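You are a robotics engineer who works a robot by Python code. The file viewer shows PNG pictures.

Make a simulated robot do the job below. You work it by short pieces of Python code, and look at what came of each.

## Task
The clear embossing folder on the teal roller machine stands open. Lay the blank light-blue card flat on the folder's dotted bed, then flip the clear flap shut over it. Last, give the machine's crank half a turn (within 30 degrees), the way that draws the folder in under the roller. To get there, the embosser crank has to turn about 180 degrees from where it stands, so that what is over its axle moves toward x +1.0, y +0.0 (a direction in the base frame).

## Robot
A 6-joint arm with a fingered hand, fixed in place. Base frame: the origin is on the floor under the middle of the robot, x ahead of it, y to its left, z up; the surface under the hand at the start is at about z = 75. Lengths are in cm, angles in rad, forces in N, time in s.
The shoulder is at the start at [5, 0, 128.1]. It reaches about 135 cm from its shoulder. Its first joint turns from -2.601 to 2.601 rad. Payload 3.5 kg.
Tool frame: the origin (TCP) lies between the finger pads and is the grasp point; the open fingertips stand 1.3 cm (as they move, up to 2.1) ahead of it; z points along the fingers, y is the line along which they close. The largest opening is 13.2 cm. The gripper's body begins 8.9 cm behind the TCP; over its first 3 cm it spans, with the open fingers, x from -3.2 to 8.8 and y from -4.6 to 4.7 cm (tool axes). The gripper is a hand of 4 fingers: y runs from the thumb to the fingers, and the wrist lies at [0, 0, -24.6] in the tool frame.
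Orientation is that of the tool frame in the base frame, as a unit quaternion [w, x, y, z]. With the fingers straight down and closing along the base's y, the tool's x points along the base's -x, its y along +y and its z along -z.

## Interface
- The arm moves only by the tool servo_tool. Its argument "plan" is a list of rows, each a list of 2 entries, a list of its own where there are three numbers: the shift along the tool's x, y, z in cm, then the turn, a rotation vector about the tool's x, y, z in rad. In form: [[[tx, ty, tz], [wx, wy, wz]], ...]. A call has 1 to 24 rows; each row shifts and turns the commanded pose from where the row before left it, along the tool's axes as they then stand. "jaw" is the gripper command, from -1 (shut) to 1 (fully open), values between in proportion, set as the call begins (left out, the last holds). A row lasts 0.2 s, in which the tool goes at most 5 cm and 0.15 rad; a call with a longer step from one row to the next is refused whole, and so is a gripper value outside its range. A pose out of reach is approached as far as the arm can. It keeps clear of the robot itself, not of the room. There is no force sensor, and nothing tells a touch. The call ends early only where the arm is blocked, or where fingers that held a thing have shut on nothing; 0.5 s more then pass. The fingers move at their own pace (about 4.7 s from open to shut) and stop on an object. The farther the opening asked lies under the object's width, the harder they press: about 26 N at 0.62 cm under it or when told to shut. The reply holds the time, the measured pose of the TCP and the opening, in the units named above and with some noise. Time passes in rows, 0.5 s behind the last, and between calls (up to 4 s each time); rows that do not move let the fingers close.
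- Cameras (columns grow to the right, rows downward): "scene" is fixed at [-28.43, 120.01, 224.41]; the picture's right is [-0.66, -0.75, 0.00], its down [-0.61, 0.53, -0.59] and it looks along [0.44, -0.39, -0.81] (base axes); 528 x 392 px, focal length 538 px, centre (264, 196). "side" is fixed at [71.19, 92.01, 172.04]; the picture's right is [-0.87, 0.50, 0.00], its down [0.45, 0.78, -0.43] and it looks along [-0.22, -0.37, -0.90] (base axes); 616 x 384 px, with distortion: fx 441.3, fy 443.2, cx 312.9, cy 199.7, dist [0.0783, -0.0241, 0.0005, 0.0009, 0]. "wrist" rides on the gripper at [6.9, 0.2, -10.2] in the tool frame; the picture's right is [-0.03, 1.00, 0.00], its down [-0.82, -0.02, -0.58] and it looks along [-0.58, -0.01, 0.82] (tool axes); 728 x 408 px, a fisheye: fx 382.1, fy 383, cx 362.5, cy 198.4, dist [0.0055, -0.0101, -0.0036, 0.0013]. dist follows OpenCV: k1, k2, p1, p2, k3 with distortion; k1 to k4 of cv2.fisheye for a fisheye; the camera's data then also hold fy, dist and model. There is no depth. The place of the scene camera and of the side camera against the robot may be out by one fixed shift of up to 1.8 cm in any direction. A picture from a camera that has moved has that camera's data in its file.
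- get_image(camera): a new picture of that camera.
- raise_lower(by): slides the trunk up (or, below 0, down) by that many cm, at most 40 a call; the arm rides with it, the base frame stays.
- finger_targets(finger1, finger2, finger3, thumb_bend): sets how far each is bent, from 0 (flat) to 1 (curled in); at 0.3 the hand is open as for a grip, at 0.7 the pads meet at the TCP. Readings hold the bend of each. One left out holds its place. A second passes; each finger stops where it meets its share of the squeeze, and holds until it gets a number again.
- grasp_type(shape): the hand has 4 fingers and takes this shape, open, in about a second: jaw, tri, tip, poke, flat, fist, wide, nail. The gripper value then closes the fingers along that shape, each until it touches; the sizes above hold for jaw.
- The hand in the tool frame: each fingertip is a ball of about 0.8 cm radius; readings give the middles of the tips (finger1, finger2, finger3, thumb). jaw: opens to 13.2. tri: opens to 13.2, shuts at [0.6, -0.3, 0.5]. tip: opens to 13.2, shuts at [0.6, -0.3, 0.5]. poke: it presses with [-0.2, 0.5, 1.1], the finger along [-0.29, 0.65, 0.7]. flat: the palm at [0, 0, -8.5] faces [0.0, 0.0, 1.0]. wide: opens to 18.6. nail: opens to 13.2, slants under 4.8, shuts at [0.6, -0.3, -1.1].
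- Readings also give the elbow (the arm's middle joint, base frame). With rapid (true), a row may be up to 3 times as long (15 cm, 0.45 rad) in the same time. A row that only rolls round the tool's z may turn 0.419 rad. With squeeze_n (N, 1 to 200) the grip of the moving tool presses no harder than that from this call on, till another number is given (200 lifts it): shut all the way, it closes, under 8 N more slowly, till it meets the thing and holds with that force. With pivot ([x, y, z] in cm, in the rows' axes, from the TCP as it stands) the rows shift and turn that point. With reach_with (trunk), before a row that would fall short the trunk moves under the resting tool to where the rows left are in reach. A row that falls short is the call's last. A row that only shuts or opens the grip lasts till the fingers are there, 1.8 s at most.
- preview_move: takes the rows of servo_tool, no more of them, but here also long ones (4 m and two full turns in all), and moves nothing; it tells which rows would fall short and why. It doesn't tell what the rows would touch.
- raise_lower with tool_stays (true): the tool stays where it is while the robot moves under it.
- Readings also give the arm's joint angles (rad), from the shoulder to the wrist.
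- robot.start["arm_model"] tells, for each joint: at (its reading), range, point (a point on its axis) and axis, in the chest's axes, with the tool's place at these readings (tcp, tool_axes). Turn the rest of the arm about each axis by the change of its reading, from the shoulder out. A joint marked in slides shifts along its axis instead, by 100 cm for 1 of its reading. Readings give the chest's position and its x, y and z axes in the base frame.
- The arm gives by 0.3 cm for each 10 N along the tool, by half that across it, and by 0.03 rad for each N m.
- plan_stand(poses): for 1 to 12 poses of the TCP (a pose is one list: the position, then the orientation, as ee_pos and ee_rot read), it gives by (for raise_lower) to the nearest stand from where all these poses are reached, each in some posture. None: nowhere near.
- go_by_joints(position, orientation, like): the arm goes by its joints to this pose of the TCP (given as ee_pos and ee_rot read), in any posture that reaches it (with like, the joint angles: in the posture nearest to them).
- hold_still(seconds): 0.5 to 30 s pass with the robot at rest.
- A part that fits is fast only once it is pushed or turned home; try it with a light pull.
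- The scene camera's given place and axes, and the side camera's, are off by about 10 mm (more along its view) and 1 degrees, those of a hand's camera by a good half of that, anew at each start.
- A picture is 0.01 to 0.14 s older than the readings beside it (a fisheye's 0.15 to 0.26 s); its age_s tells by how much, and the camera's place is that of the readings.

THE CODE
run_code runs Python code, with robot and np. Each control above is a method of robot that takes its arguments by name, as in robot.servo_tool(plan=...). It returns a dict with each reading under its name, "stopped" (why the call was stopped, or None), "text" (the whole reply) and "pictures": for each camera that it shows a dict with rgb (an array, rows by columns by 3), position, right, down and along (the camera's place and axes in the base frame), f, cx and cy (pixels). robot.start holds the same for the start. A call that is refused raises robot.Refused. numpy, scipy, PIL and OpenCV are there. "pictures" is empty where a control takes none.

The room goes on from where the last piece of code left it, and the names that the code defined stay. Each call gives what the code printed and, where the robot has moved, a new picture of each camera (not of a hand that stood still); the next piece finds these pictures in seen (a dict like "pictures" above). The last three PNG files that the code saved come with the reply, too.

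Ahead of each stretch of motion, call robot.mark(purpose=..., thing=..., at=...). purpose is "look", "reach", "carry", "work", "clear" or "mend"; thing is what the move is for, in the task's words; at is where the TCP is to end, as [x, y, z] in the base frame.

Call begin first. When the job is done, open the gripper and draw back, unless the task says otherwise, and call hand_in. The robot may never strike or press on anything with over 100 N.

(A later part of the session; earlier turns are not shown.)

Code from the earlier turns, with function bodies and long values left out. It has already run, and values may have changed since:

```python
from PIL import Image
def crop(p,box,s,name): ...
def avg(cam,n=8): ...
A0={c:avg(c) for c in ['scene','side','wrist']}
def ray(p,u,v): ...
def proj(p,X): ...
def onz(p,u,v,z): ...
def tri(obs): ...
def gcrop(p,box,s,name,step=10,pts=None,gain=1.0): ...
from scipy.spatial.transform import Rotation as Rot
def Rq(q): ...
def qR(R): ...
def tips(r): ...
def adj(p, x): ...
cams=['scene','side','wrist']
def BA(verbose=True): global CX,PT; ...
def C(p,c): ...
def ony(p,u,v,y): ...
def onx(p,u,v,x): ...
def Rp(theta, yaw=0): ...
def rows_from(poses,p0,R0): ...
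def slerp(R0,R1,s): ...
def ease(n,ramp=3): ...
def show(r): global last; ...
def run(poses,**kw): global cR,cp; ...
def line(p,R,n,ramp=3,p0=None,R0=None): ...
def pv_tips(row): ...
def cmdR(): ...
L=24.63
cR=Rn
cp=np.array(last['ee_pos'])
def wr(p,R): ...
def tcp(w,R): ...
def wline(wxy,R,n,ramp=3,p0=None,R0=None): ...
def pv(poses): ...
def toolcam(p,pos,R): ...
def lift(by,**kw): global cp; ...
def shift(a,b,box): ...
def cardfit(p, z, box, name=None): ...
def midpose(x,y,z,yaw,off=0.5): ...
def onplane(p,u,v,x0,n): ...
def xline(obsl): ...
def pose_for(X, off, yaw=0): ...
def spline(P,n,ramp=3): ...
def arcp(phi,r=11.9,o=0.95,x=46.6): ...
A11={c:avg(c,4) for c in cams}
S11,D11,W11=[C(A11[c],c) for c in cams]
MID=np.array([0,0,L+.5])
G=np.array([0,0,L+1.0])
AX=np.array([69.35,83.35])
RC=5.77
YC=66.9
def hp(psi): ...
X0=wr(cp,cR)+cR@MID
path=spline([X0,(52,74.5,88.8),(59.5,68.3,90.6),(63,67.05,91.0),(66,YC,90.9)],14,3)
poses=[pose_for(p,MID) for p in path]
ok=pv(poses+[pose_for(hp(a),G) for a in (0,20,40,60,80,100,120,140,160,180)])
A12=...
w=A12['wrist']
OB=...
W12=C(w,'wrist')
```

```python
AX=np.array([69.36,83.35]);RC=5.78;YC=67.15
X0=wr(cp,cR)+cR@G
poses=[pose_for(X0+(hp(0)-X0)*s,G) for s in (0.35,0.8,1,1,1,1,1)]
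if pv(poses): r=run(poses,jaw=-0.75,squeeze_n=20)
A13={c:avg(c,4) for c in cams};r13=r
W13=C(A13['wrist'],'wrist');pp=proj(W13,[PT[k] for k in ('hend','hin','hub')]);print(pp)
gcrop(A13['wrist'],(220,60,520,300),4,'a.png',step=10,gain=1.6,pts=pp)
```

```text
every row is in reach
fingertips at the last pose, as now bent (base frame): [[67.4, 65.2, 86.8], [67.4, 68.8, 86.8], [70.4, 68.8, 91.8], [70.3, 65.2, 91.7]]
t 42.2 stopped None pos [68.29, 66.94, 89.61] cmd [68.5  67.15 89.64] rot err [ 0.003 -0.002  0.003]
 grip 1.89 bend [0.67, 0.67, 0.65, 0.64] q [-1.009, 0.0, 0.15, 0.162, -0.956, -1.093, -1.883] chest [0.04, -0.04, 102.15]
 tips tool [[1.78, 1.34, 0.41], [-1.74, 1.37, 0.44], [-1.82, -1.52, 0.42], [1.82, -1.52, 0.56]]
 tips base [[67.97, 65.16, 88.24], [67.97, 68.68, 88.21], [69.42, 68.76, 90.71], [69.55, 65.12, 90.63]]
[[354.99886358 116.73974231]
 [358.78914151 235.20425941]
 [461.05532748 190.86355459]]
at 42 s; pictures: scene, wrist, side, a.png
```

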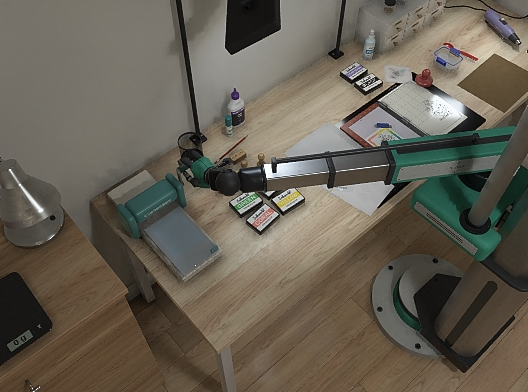

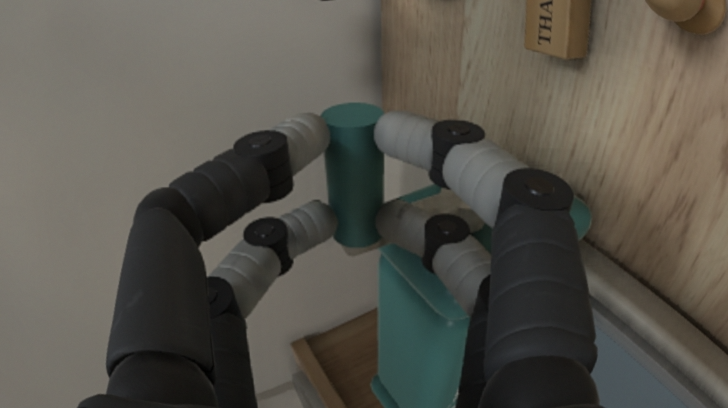

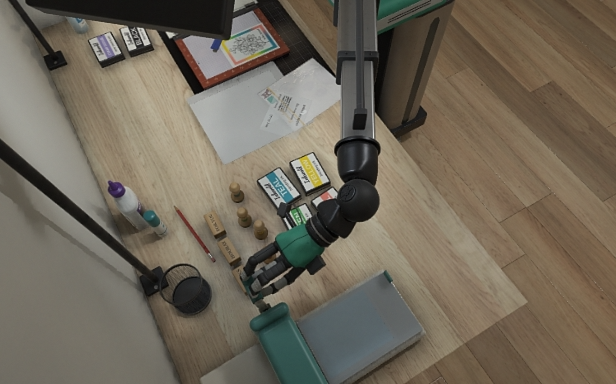

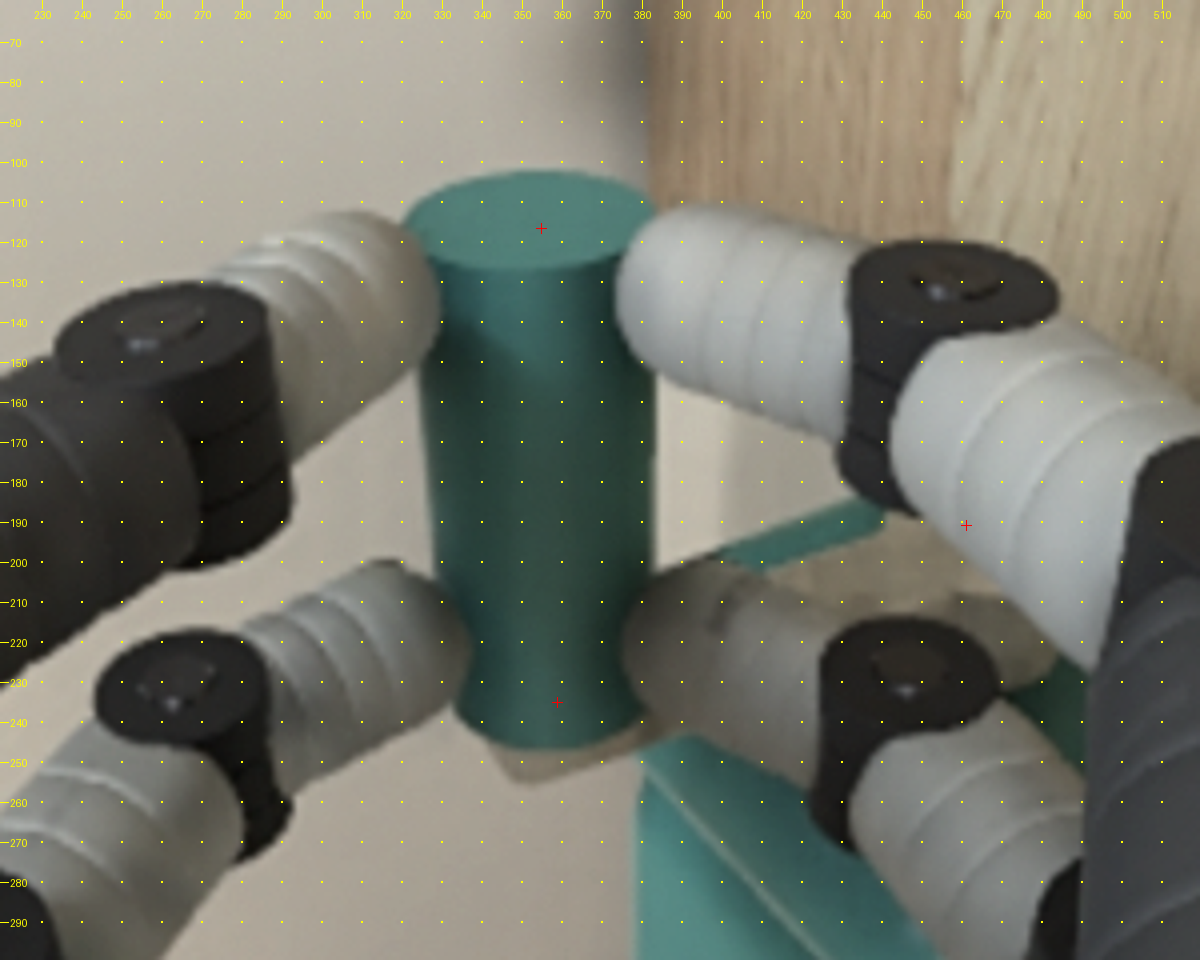

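```python
Xh=ony(W13,352.5,114.3,PT['hend'][1]);print(Xh.round(2),(Rq(r13['ee_rot']).T@(Xh-r13['ee_pos'])).round(2),(cR.T@(Xh-cp)).round(2))
G2=np.array([0,-0.05,L+1.2])
poses=[pose_for(hp(2+88*s),G+(G2-G)*min(1,3*s)) for s in ease(11,2)]
robot.mark(purpose='work',thing='embosser crank',at=pose_for(hp(180),G2)[0].round(1).tolist())
if pv(poses): r=run(poses)
A14={c:avg(c,4) for c in cams};r14=r
W14=C(A14['wrist'],'wrist');h=hp(90);pp=proj(W14,[(h[0],64.69,h[2]),(h[0],70,h[2]),PT['hub']]);print(pp)
gcrop(A14['wrist'],(220,60,520,300),4,'a.png',step=10,gain=1.6,pts=pp)
gcrop(A14['side'],(190,220,440,384),5,'b.png',step=10,gain=1.5)
```

```text
[69.59 64.69 89.05] [ 2.26 -0.18  1.39] [ 2.46 -0.05  1.23]
every row is in reach
fingertips at the last pose, as now bent (base frame): [[73.5, 65.2, 82.9], [73.5, 68.8, 82.9], [75.7, 68.8, 84.9], [75.8, 65.2, 84.8]]
t 44.9 stopped None pos [73.95, 66.48, 84.09] cmd [74.29 67.15 84.19] rot err [-0.     0.016  0.012]
 grip 1.78 bend [0.64, 0.66, 0.65, 0.64] q [-0.901, 0.0, 0.176, 0.188, -0.607, -1.134, -2.117] chest [-0.07, -0.16, 102.3]
 tips tool [[1.82, 1.75, 0.56], [-1.82, 1.6, 0.5], [-1.73, -1.62, 0.43], [1.84, -1.69, 0.58]]
 tips base [[73.05, 64.65, 82.5], [73.07, 68.29, 82.65], [75.42, 68.23, 84.85], [75.62, 64.66, 84.79]]
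[[344.9975258  130.08272022]
 [350.50467082 240.75789729]
 [463.72607895 306.88479679]]
at 45 s; pictures: scene, wrist, side, a.png, b.png
```

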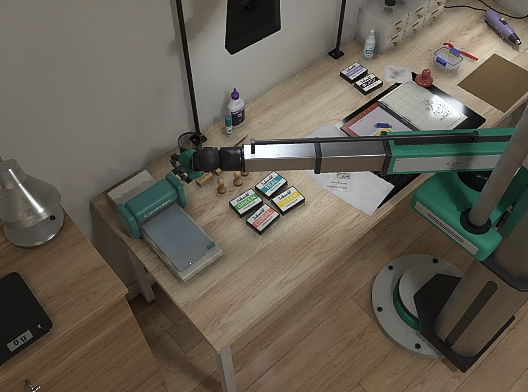

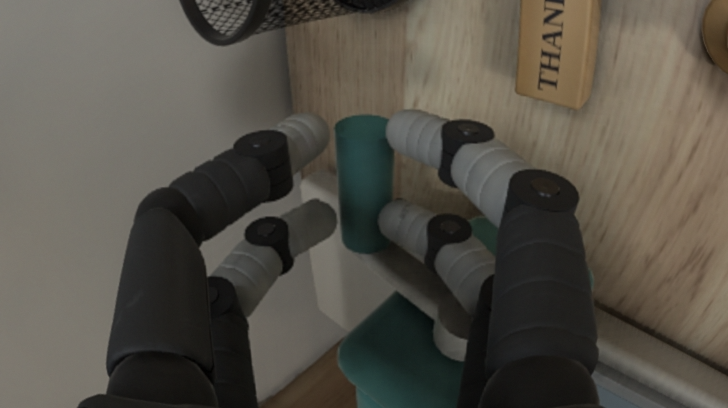

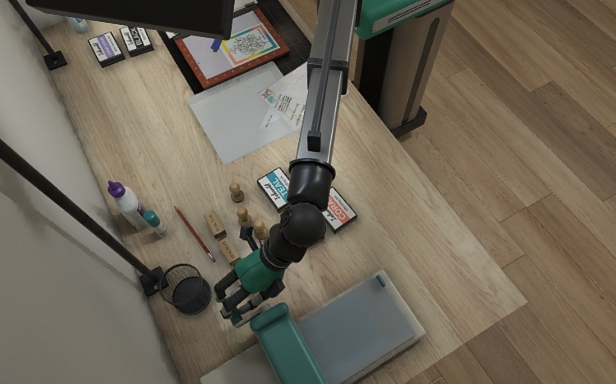

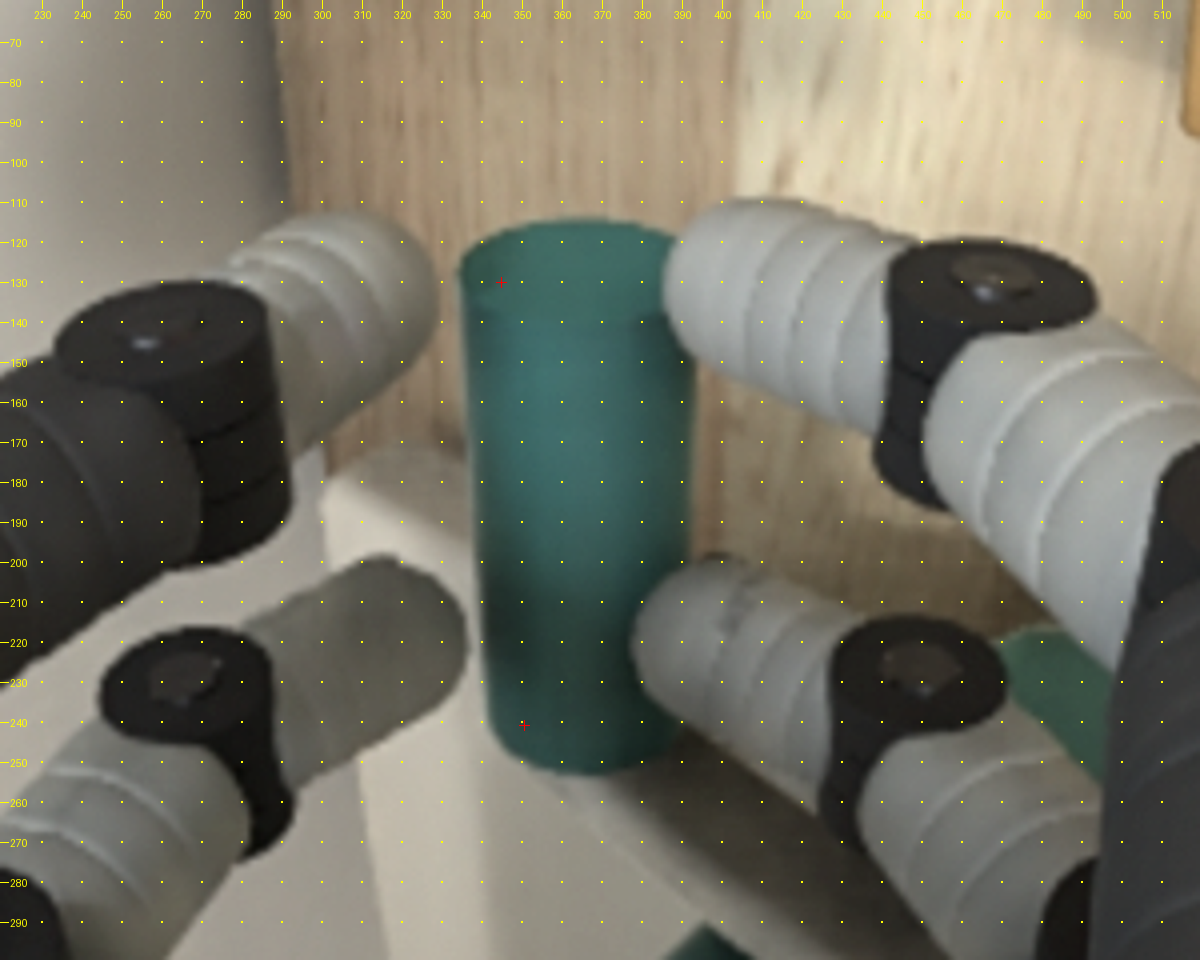

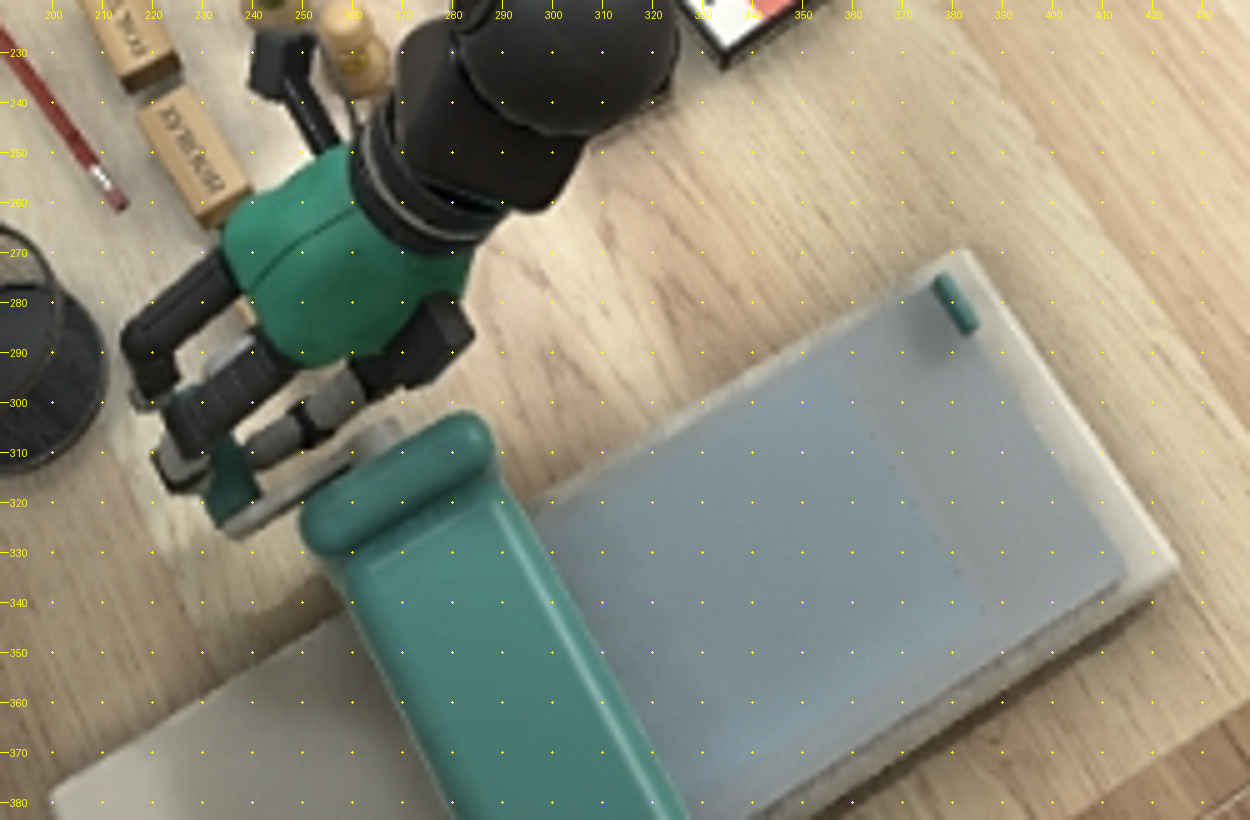

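```python
rr=robot.preview_move(plan=[[[0,0,0],[0,0,0]]]);print(rr['text'],list(rr.keys()))
Rn=cmdR();print(Rot.from_matrix(Rn@cR.T).as_rotvec().round(4))
w=avg('wrist',6);print(w['position'],A14['wrist']['position'],r14['pictures']['wrist']['position'] if r14['pictures'] else None)
print(r14['text'])
W14=C(w,'wrist');pp=proj(W14,[PT['blk'],PT['hub'],(68.74,63.62,77.36)]);print(pp)
gcrop(w,(280,0,640,400),2.8,'a.png',step=20,gain=1.7,pts=pp)
Xh=ony(W14,364.5,127,64.69);print(Xh,np.hypot(Xh[0]-AX[0],Xh[2]-AX[1]),np.degrees(np.arctan2(Xh[0]-AX[0],Xh[2]-AX[1])))
gcrop(avg('scene',4),(150,80,528,300),3.5,'b.png',step=20,gain=1.5)
```

```text
every row is in reach
fingertips at the last pose, as now bent (base frame): [[73.4, 65.2, 82.4], [73.4, 68.8, 82.7], [75.8, 68.8, 84.8], [75.9, 65.2, 84.9]] ['stopped', 'text', 'every row is in reach', 'fingertips at the last pose, as now bent (base frame)', 'pictures']
[-0.0011 -0.     -0.0009]
[67.07 59.31 91.49] [67.07 59.31 91.49] None
time_s: 44.9
ee_pos: [73.95, 66.48, 84.09]
ee_rot: [-0.255, 0.664, -0.656, 0.252]
grip_width: 1.78
shape: jaw
bend: [0.64, 0.66, 0.65, 0.64]
fingertips: [[1.82, 1.75, 0.56], [-1.82, 1.6, 0.5], [-1.73, -1.62, 0.43], [1.84, -1.69, 0.58]]
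joint angles: [-0.901, 0.0, 0.176, 0.188, -0.607, -1.134, -2.117]
elbow: [51.46, 58.49, 102.13]
joints allow a turn about the tool's z of: [5.061, -0.873]
trunk travel left (down, up): [-68.7, 28.3]
chest position: [-0.07, -0.16, 102.3]
chest axes: [[1.0, 0.0, 0.0012], [0.0, 1.0, 0.0014], [-0.0012, -0.0014, 1.0]]
[[508.94361566  91.75736909]
 [463.72607895 306.88479679]
 [573.42926073 106.87908178]]
[74.77437244 64.69       82.71312674] 5.45170032940365 96.70867057086016
at 45 s; pictures: scene, wrist, side, a.png, b.png
```

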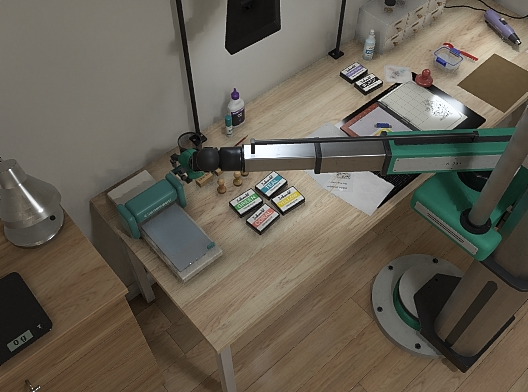

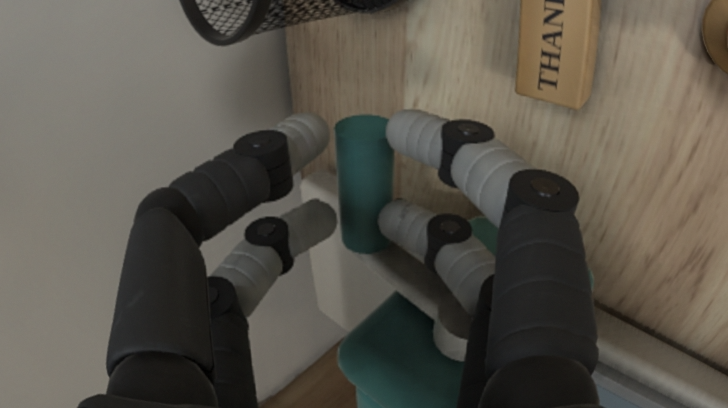

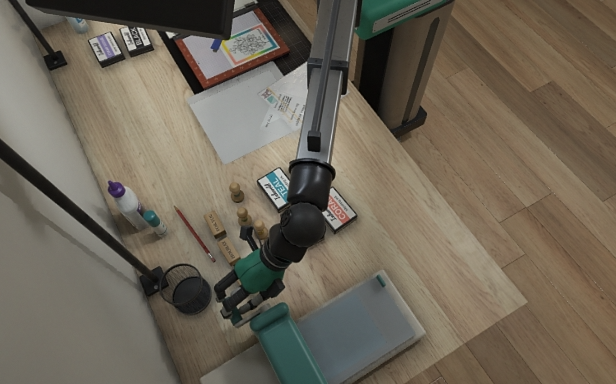

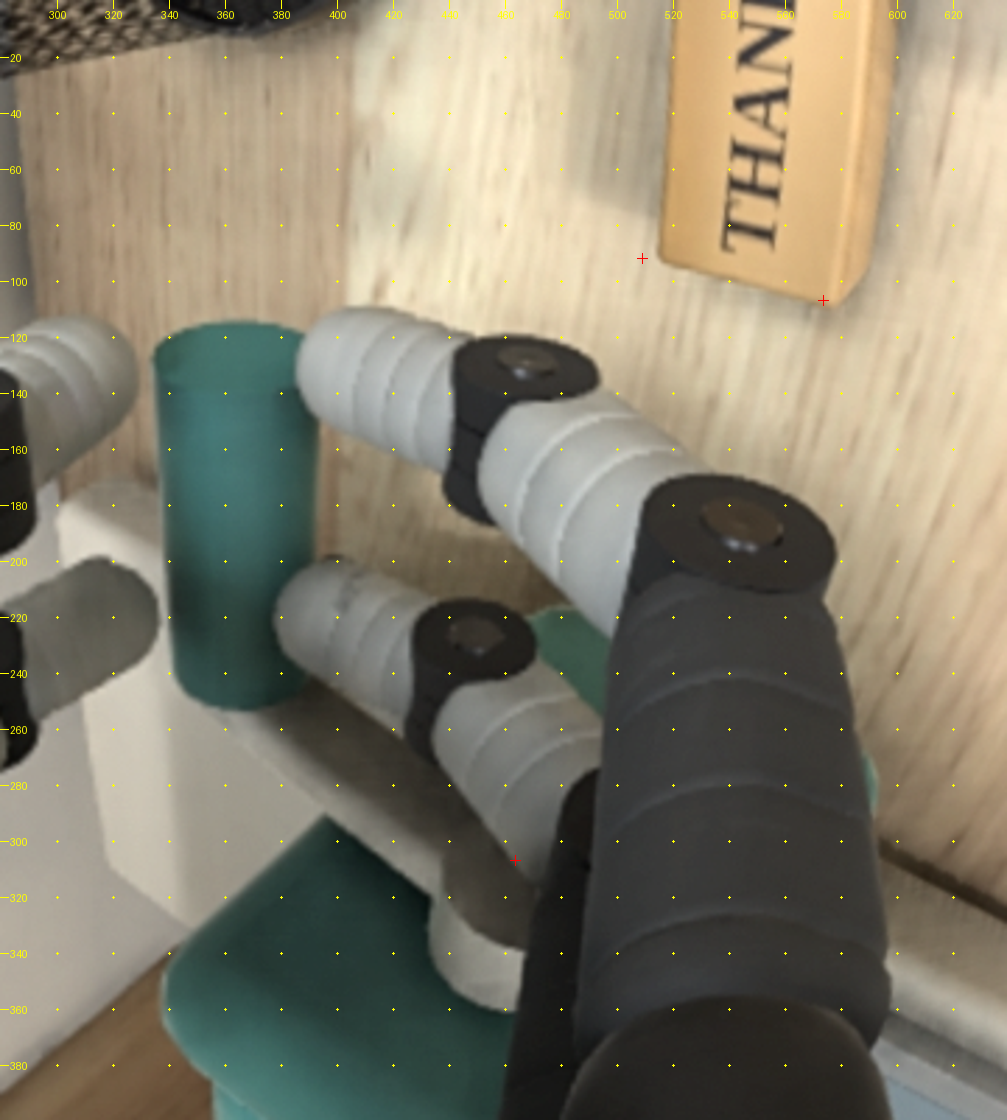

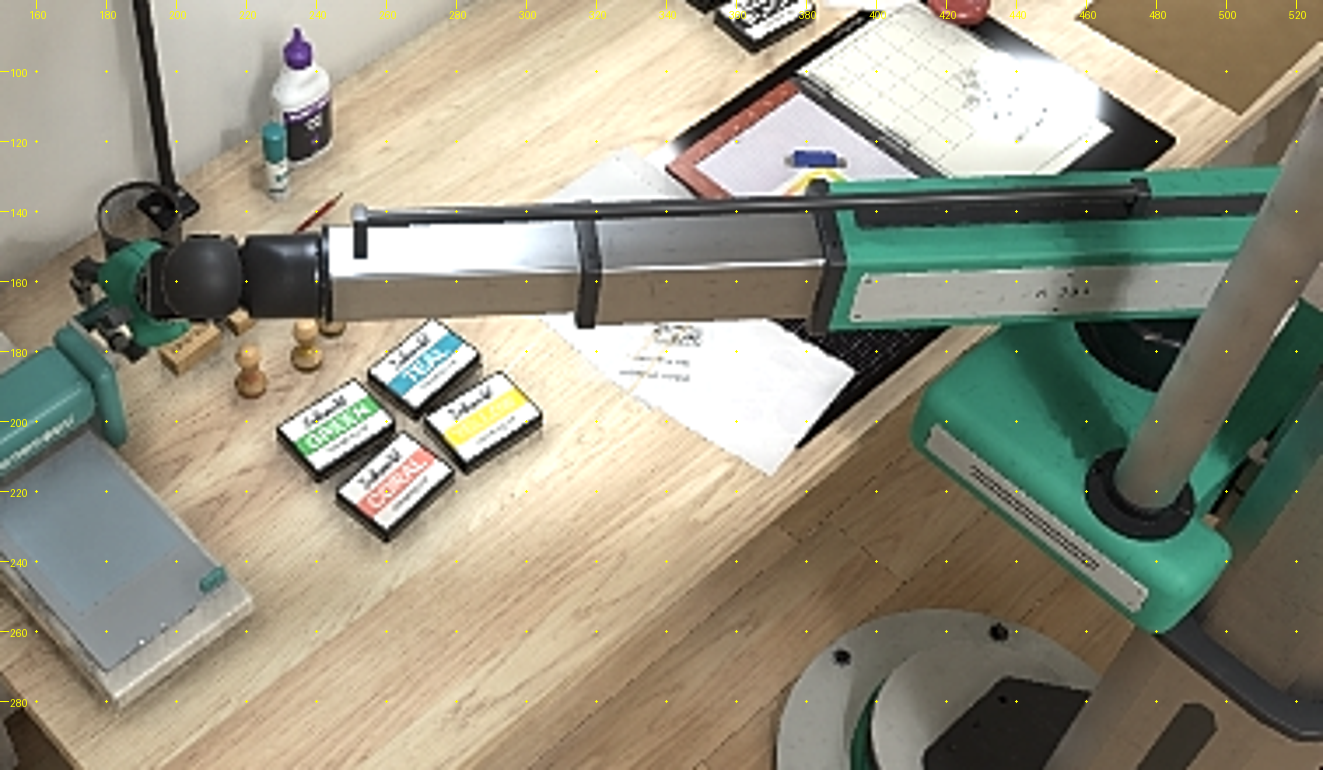

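```python
RC=5.75
UB=np.array([0,-2.1,L+.5])
def ballp(psi): a=np.radians(psi);return hp(psi)+1.9*np.array([-np.cos(a),0,np.sin(a)])
print(wr(cp,cR)+cR@UB,ballp(97))
poses=[pose_for(ballp(96+85*s),UB) for s in ease(11,2)]
for p,R in poses: print((wr(p,R)+R@UB).round(2),(wr(p,R)+R@[0,2.1,L+.5]).round(2),wr(p,R).round(1),round(np.degrees(np.arcsin(-R[2,2])),1))
if pv(poses): r=run(poses,jaw=-0.606)
print(r['chest axes'])
A15={c:avg(c,6) for c in cams};r15=r
W15=C(A15['wrist'],'wrist');h=hp(180);pp=proj(W15,[(h[0],64.69,h[2]),(h[0],70,h[2]),PT['hub'],PT['blk']]);print(pp)
gcrop(A15['wrist'],(200,20,540,380),3,'a.png',step=20,gain=1.8,pts=pp)
gcrop(A15['side'],(190,220,440,384),5,'b.png',step=10,gain=1.5)
```

```text
[76.16438688 67.15       85.25869891] [75.29869212 67.15       84.53508896]
[75.33 67.15 84.39] [72.12 67.15 81.68] [ 57.5  67.2 102.2] 49.8
[75.41 67.15 83.65] [72.09 67.15 81.08] [ 58.4  67.2 102.2] 52.2
[75.38 67.15 82.65] [71.91 67.15 80.29] [ 59.5  67.2 102.2] 55.7
[75.18 67.15 81.68] [71.57 67.15 79.54] [ 60.6  67.2 102.2] 59.4
[74.83 67.15 80.74] [71.08 67.15 78.85] [ 61.6  67.2 102.2] 63.2
[74.32 67.15 79.88] [70.45 67.15 78.25] [ 62.6  67.2 102.2] 67.2
[73.69 67.15 79.11] [69.71 67.15 77.76] [ 63.6  67.2 102.2] 71.2
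[72.93 67.15 78.46] [68.87 67.15 77.39] [ 64.5  67.2 102.2] 75.3
[72.08 67.15 77.94] [67.96 67.15 77.15] [ 65.3  67.2 102.2] 79.2
[71.4  67.15 77.65] [67.24 67.15 77.05] [ 65.8  67.2 102.2] 81.9
[71.16 67.15 77.57] [66.99 67.15 77.04] [ 65.9  67.2 102.2] 82.7
every row is in reach
fingertips at the last pose, as now bent (base frame): [[67.3, 65.2, 76.9], [67.5, 68.8, 77.0], [70.6, 68.8, 77.4], [70.7, 65.2, 77.5]]
t 47.5 stopped None pos [68.99, 66.99, 77.88] cmd [69.01 67.15 77.8 ] rot err [ 0. -0.  0.]
 grip 2.59 bend [0.64, 0.62, 0.63, 0.62] q [-0.833, 0.0, 0.208, 0.218, -0.096, -1.485, -2.304] chest [-0.06, 0.04, 102.16]
 tips tool [[1.79, 1.81, 0.44], [-1.77, 2.22, 0.52], [-1.77, -2.04, 0.53], [1.83, -2.01, 0.44]]
 tips base [[67.25, 65.2, 77.21], [66.85, 68.76, 77.08], [71.08, 68.76, 77.61], [71.04, 65.16, 77.7]]
[[1.0, 0.0, -0.0001], [0.0, 1.0, 0.0], [0.0001, 0.0, 1.0]]
[[348.90526074 132.35320079]
 [355.20934686 252.63171185]
 [327.04346956 378.55536092]
 [284.26799991 105.84608431]]
at 48 s; pictures: scene, wrist, side, a.png, b.png
```

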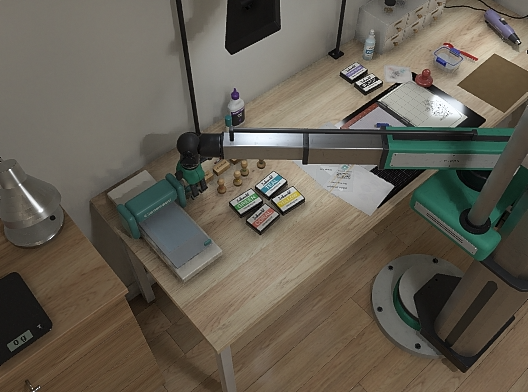

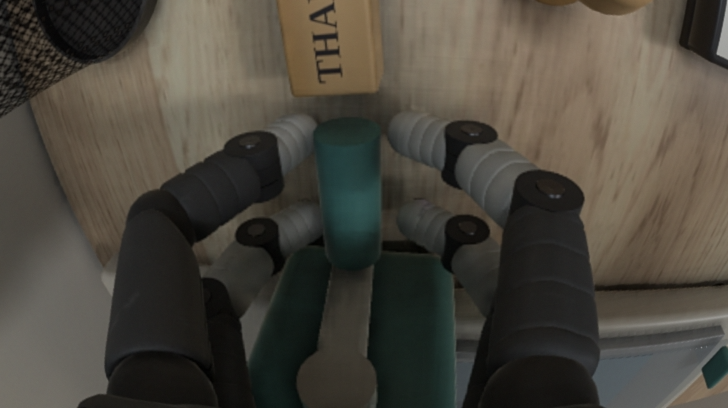

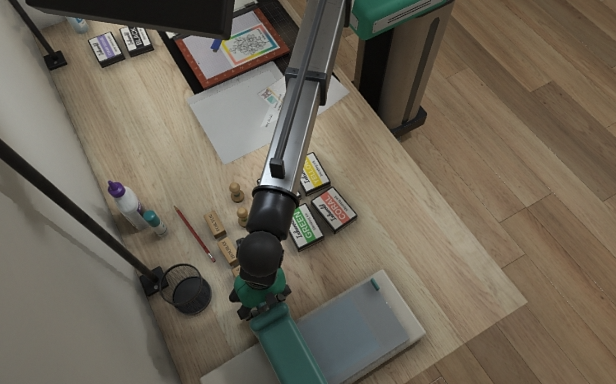

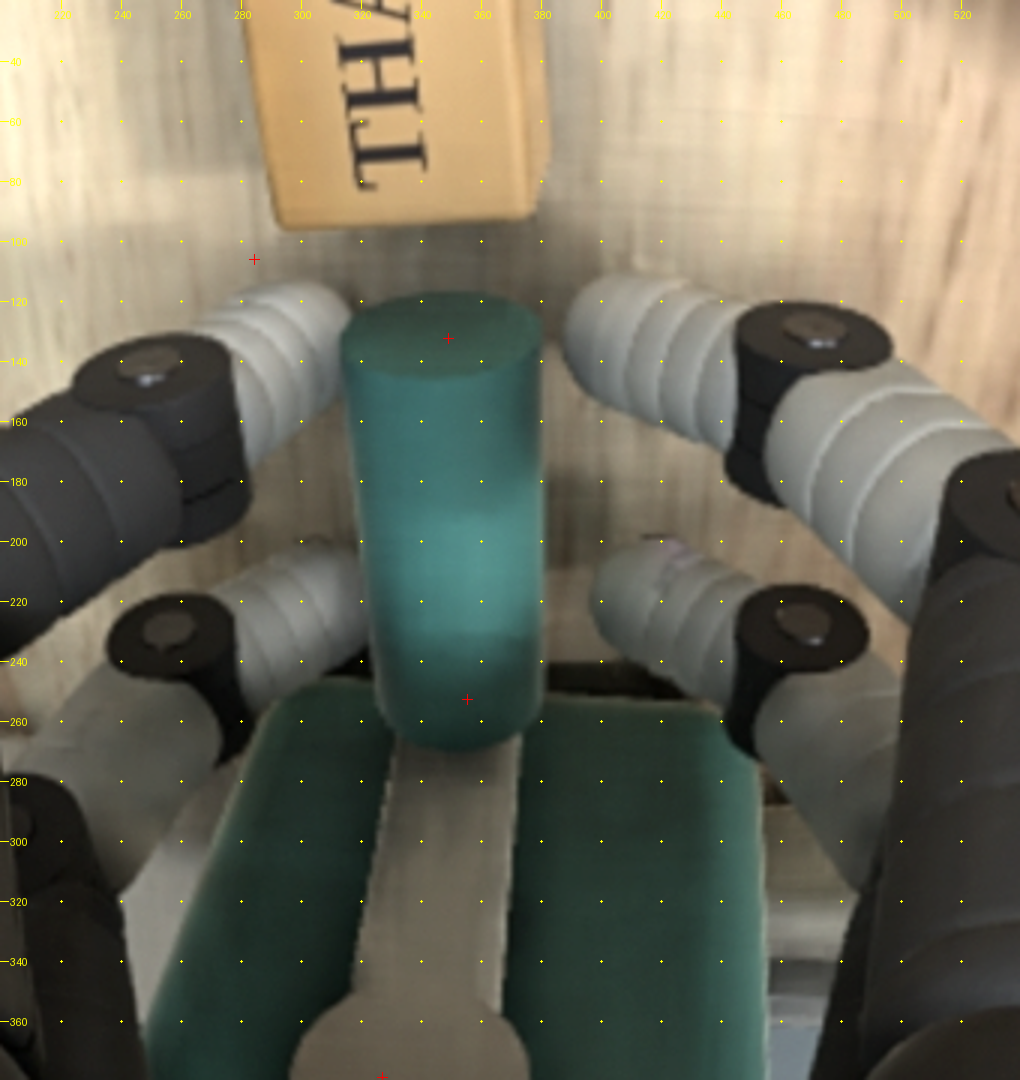

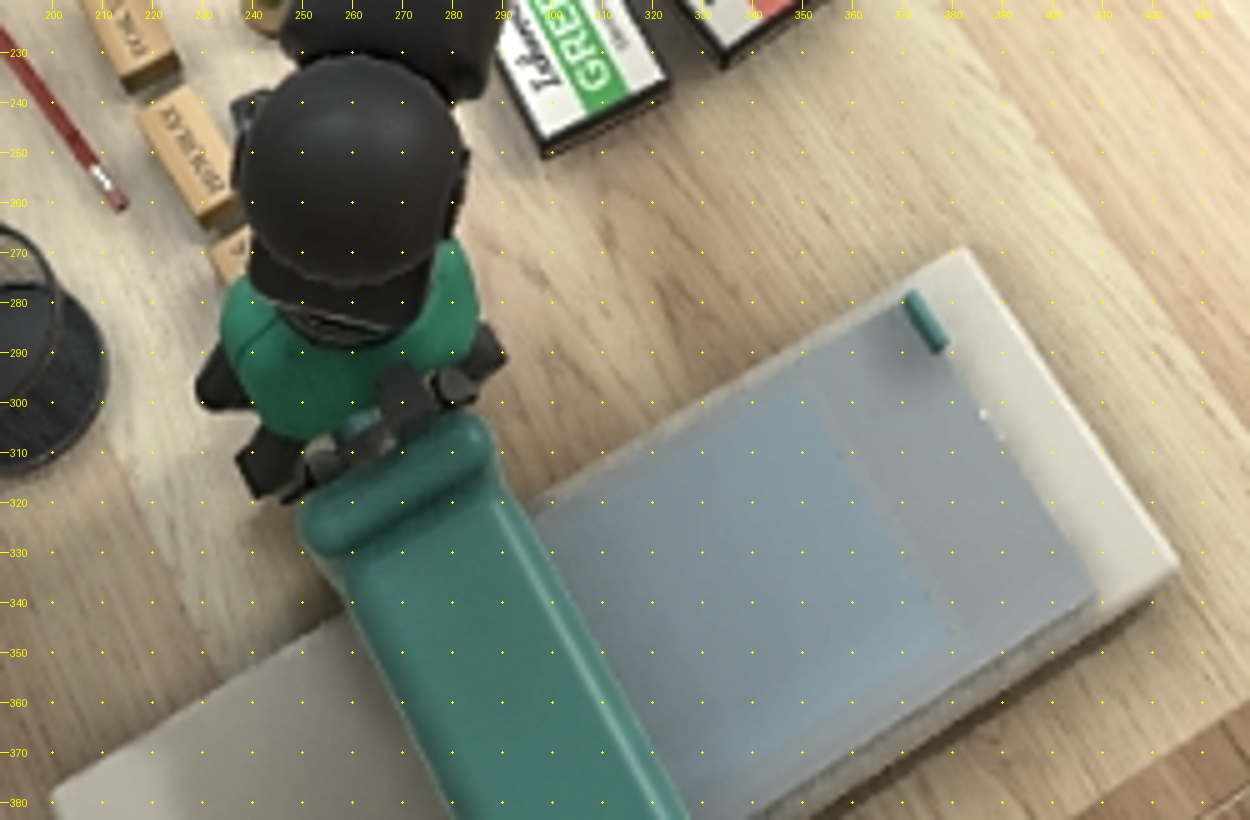

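```python
robot.mark(purpose='clear',thing='embosser crank',at=[50,58,91.8])
r=run([(cp+[0.2,-0.05,0],cR),(cp+[0.35,-0.1,0],cR)],jaw=1)
assert r['grip_width']>3.3
r=lift(14);zw=wr(cp,cR)[2]
r=run(line((50,58,cp[2]),cR,9,2))
A16={c:avg(c,8) for c in cams}
S16,D16,W16=[C(A16[c],c) for c in cams]
h=hp(180);X=[(h[0],64.69,h[2]),(h[0],70,h[2]),PT['hub'],PT['blk']]
gcrop(A16['side'],(190,220,440,384),5,'b.png',step=10,gain=1.5,pts=proj(D16,X))
gcrop(A16['scene'],(100,150,240,290),7,'a.png',step=10,gain=1.5,pts=proj(S16,X))
d=np.abs(A16['side']['rgb'].astype(int)-A0['side']['rgb'].astype(int)).clip(0,60)*4
Image.fromarray(d.astype(np.uint8)).resize((1232,768)).save('c.png')
```

```text
t 48.5 stopped None pos [69.41, 66.93, 77.76] cmd [69.36 67.05 77.8 ] rot err [ 0.002 -0.002 -0.001]
 grip 8.72 bend [0.44, 0.42, 0.44, 0.45] q [-0.829, 0.0, 0.208, 0.22, -0.096, -1.485, -2.307] chest [-0.06, 0.04, 102.16]
 tips tool [[1.78, 4.98, 0.58], [-1.82, 5.32, 0.68], [-1.88, -5.16, 0.65], [1.86, -5.19, 0.62]]
 tips base [[64.54, 65.16, 76.54], [64.22, 68.76, 76.41], [74.61, 68.8, 77.78], [74.63, 65.06, 77.81]]
t 50.5 stopped None pos [69.47, 66.95, 91.79] cmd [69.36 67.05 91.8 ] rot err [ 0.002 -0.002 -0.001]
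 grip 13.06 bend [0.3, 0.3, 0.3, 0.31] q [-0.829, 0.0, 0.208, 0.22, -0.096, -1.485, -2.307] chest [-0.04, 0.01, 116.22]
 tips tool [[1.79, 7.36, 0.51], [-1.79, 7.41, 0.52], [-1.83, -7.41, 0.52], [1.76, -7.38, 0.52]]
 tips base [[62.23, 65.17, 90.34], [62.19, 68.75, 90.33], [76.89, 68.77, 92.23], [76.85, 65.18, 92.22]]
t 52.7 stopped None pos [49.84, 57.93, 91.76] cmd [50.  58.  91.8] rot err [ 0.003 -0.003 -0.001]
 grip 13.06 bend [0.3, 0.3, 0.3, 0.31] q [-0.946, 0.0, 0.112, 0.122, -0.106, -1.494, -2.19] chest [0.09, -0.06, 116.18]
 tips tool [[1.79, 7.36, 0.51], [-1.79, 7.41, 0.52], [-1.83, -7.41, 0.52], [1.76, -7.38, 0.52]]
 tips base [[42.61, 56.15, 90.29], [42.56, 59.73, 90.29], [57.26, 59.75, 92.21], [57.22, 56.16, 92.2]]
at 53 s; pictures: scene, wrist, side, b.png, a.png, c.png
```

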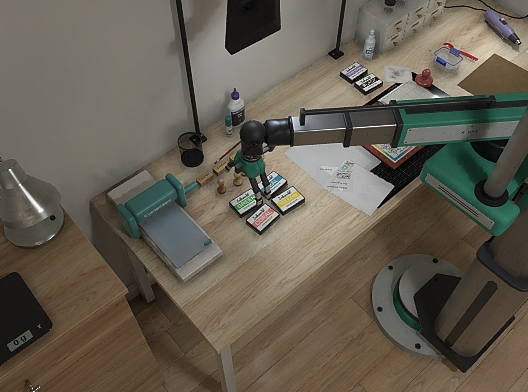

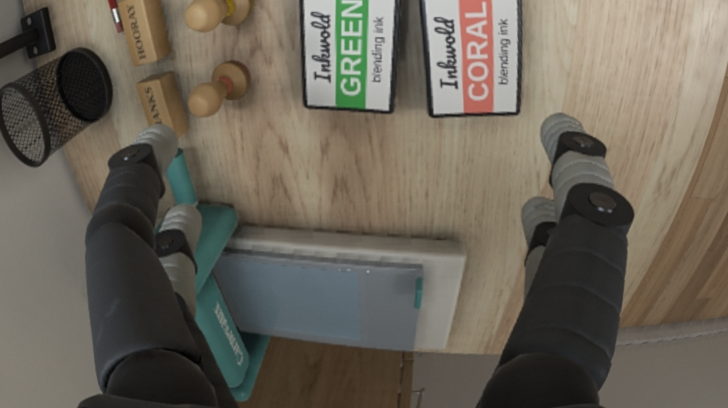

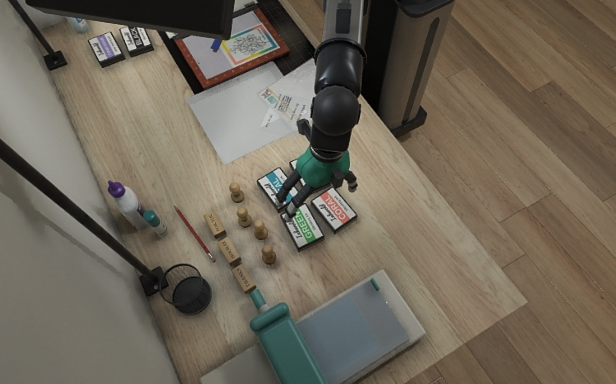

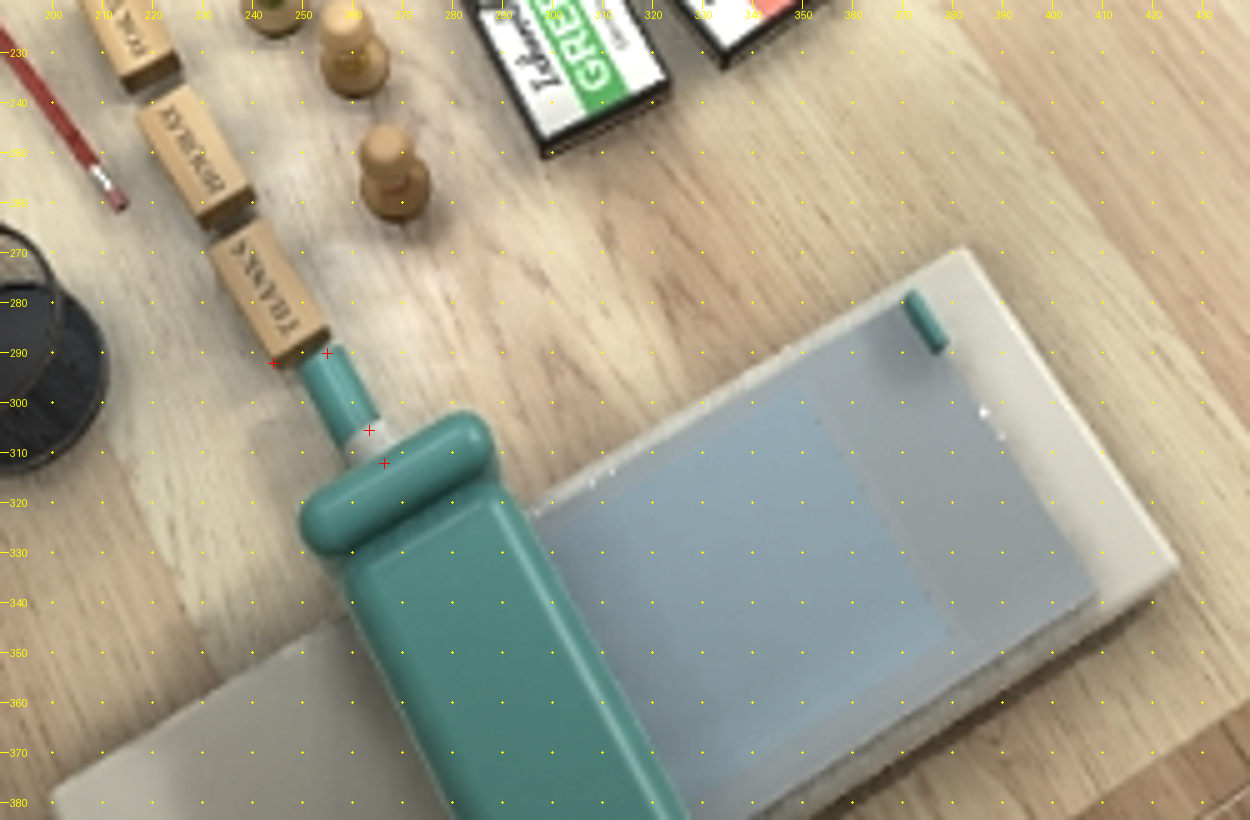

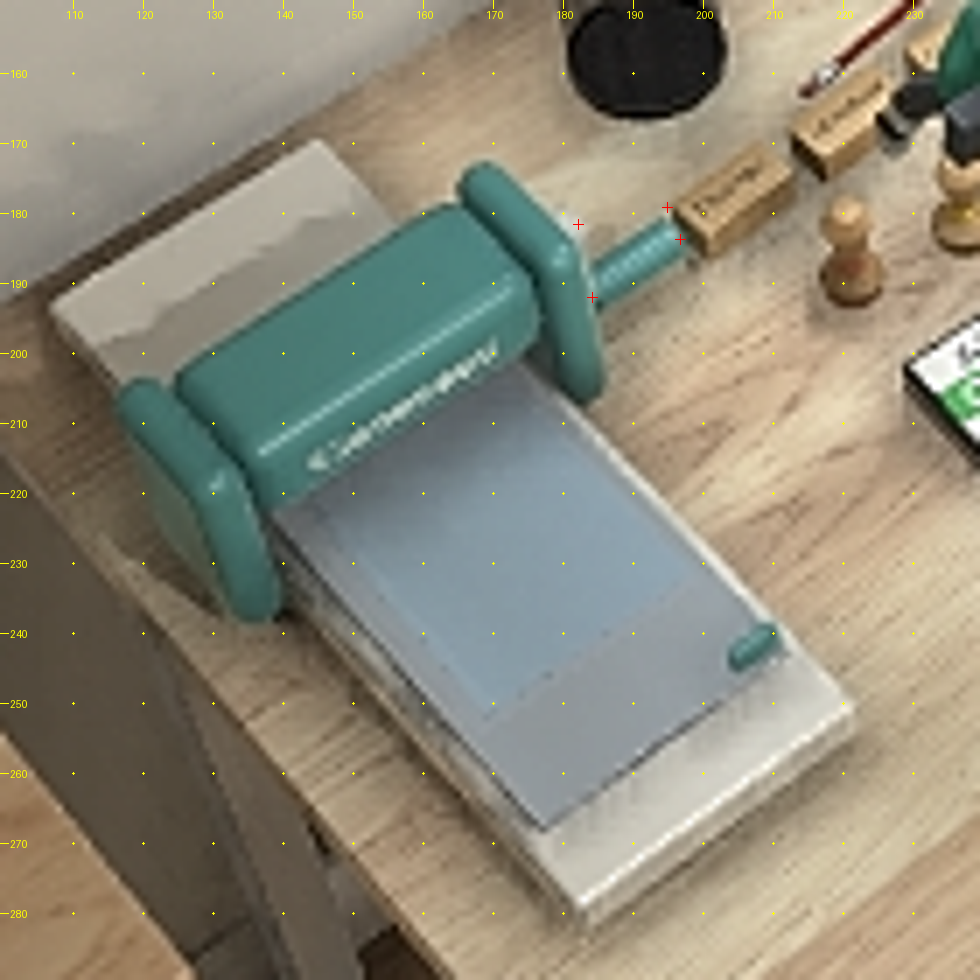

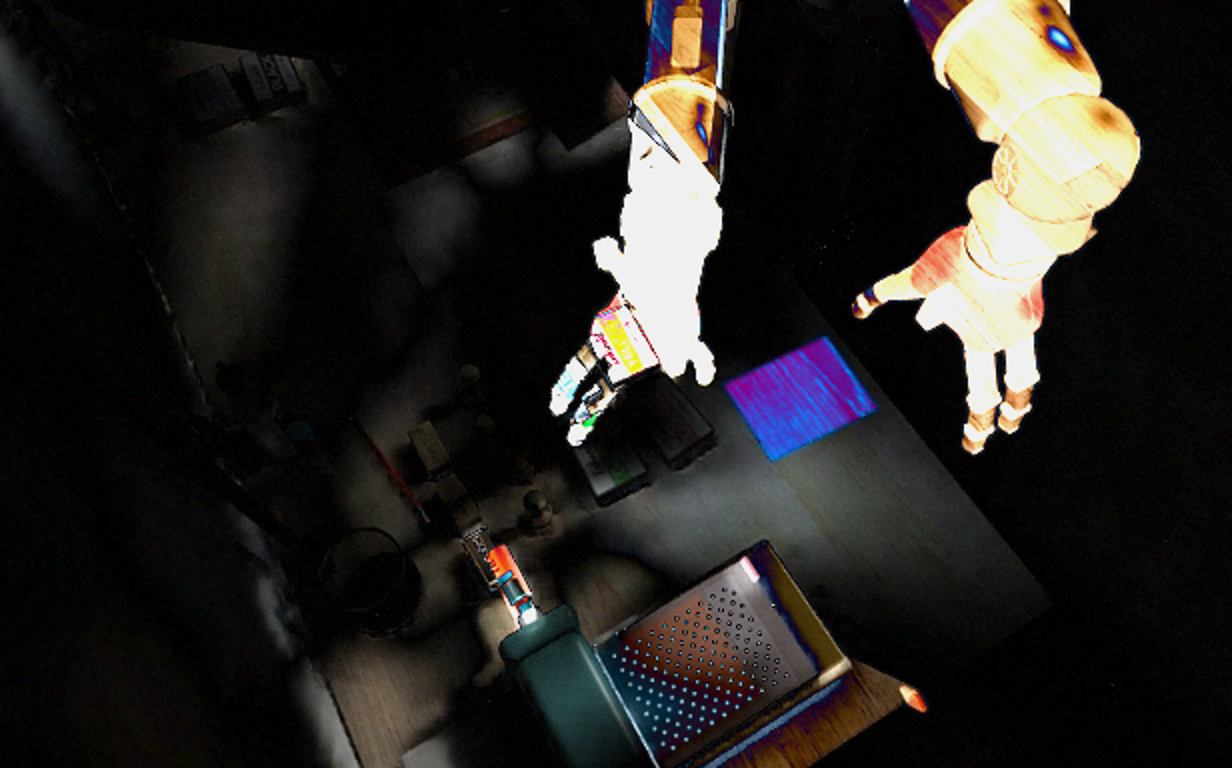

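Request:
hand_in()

```text
Handed in.
```

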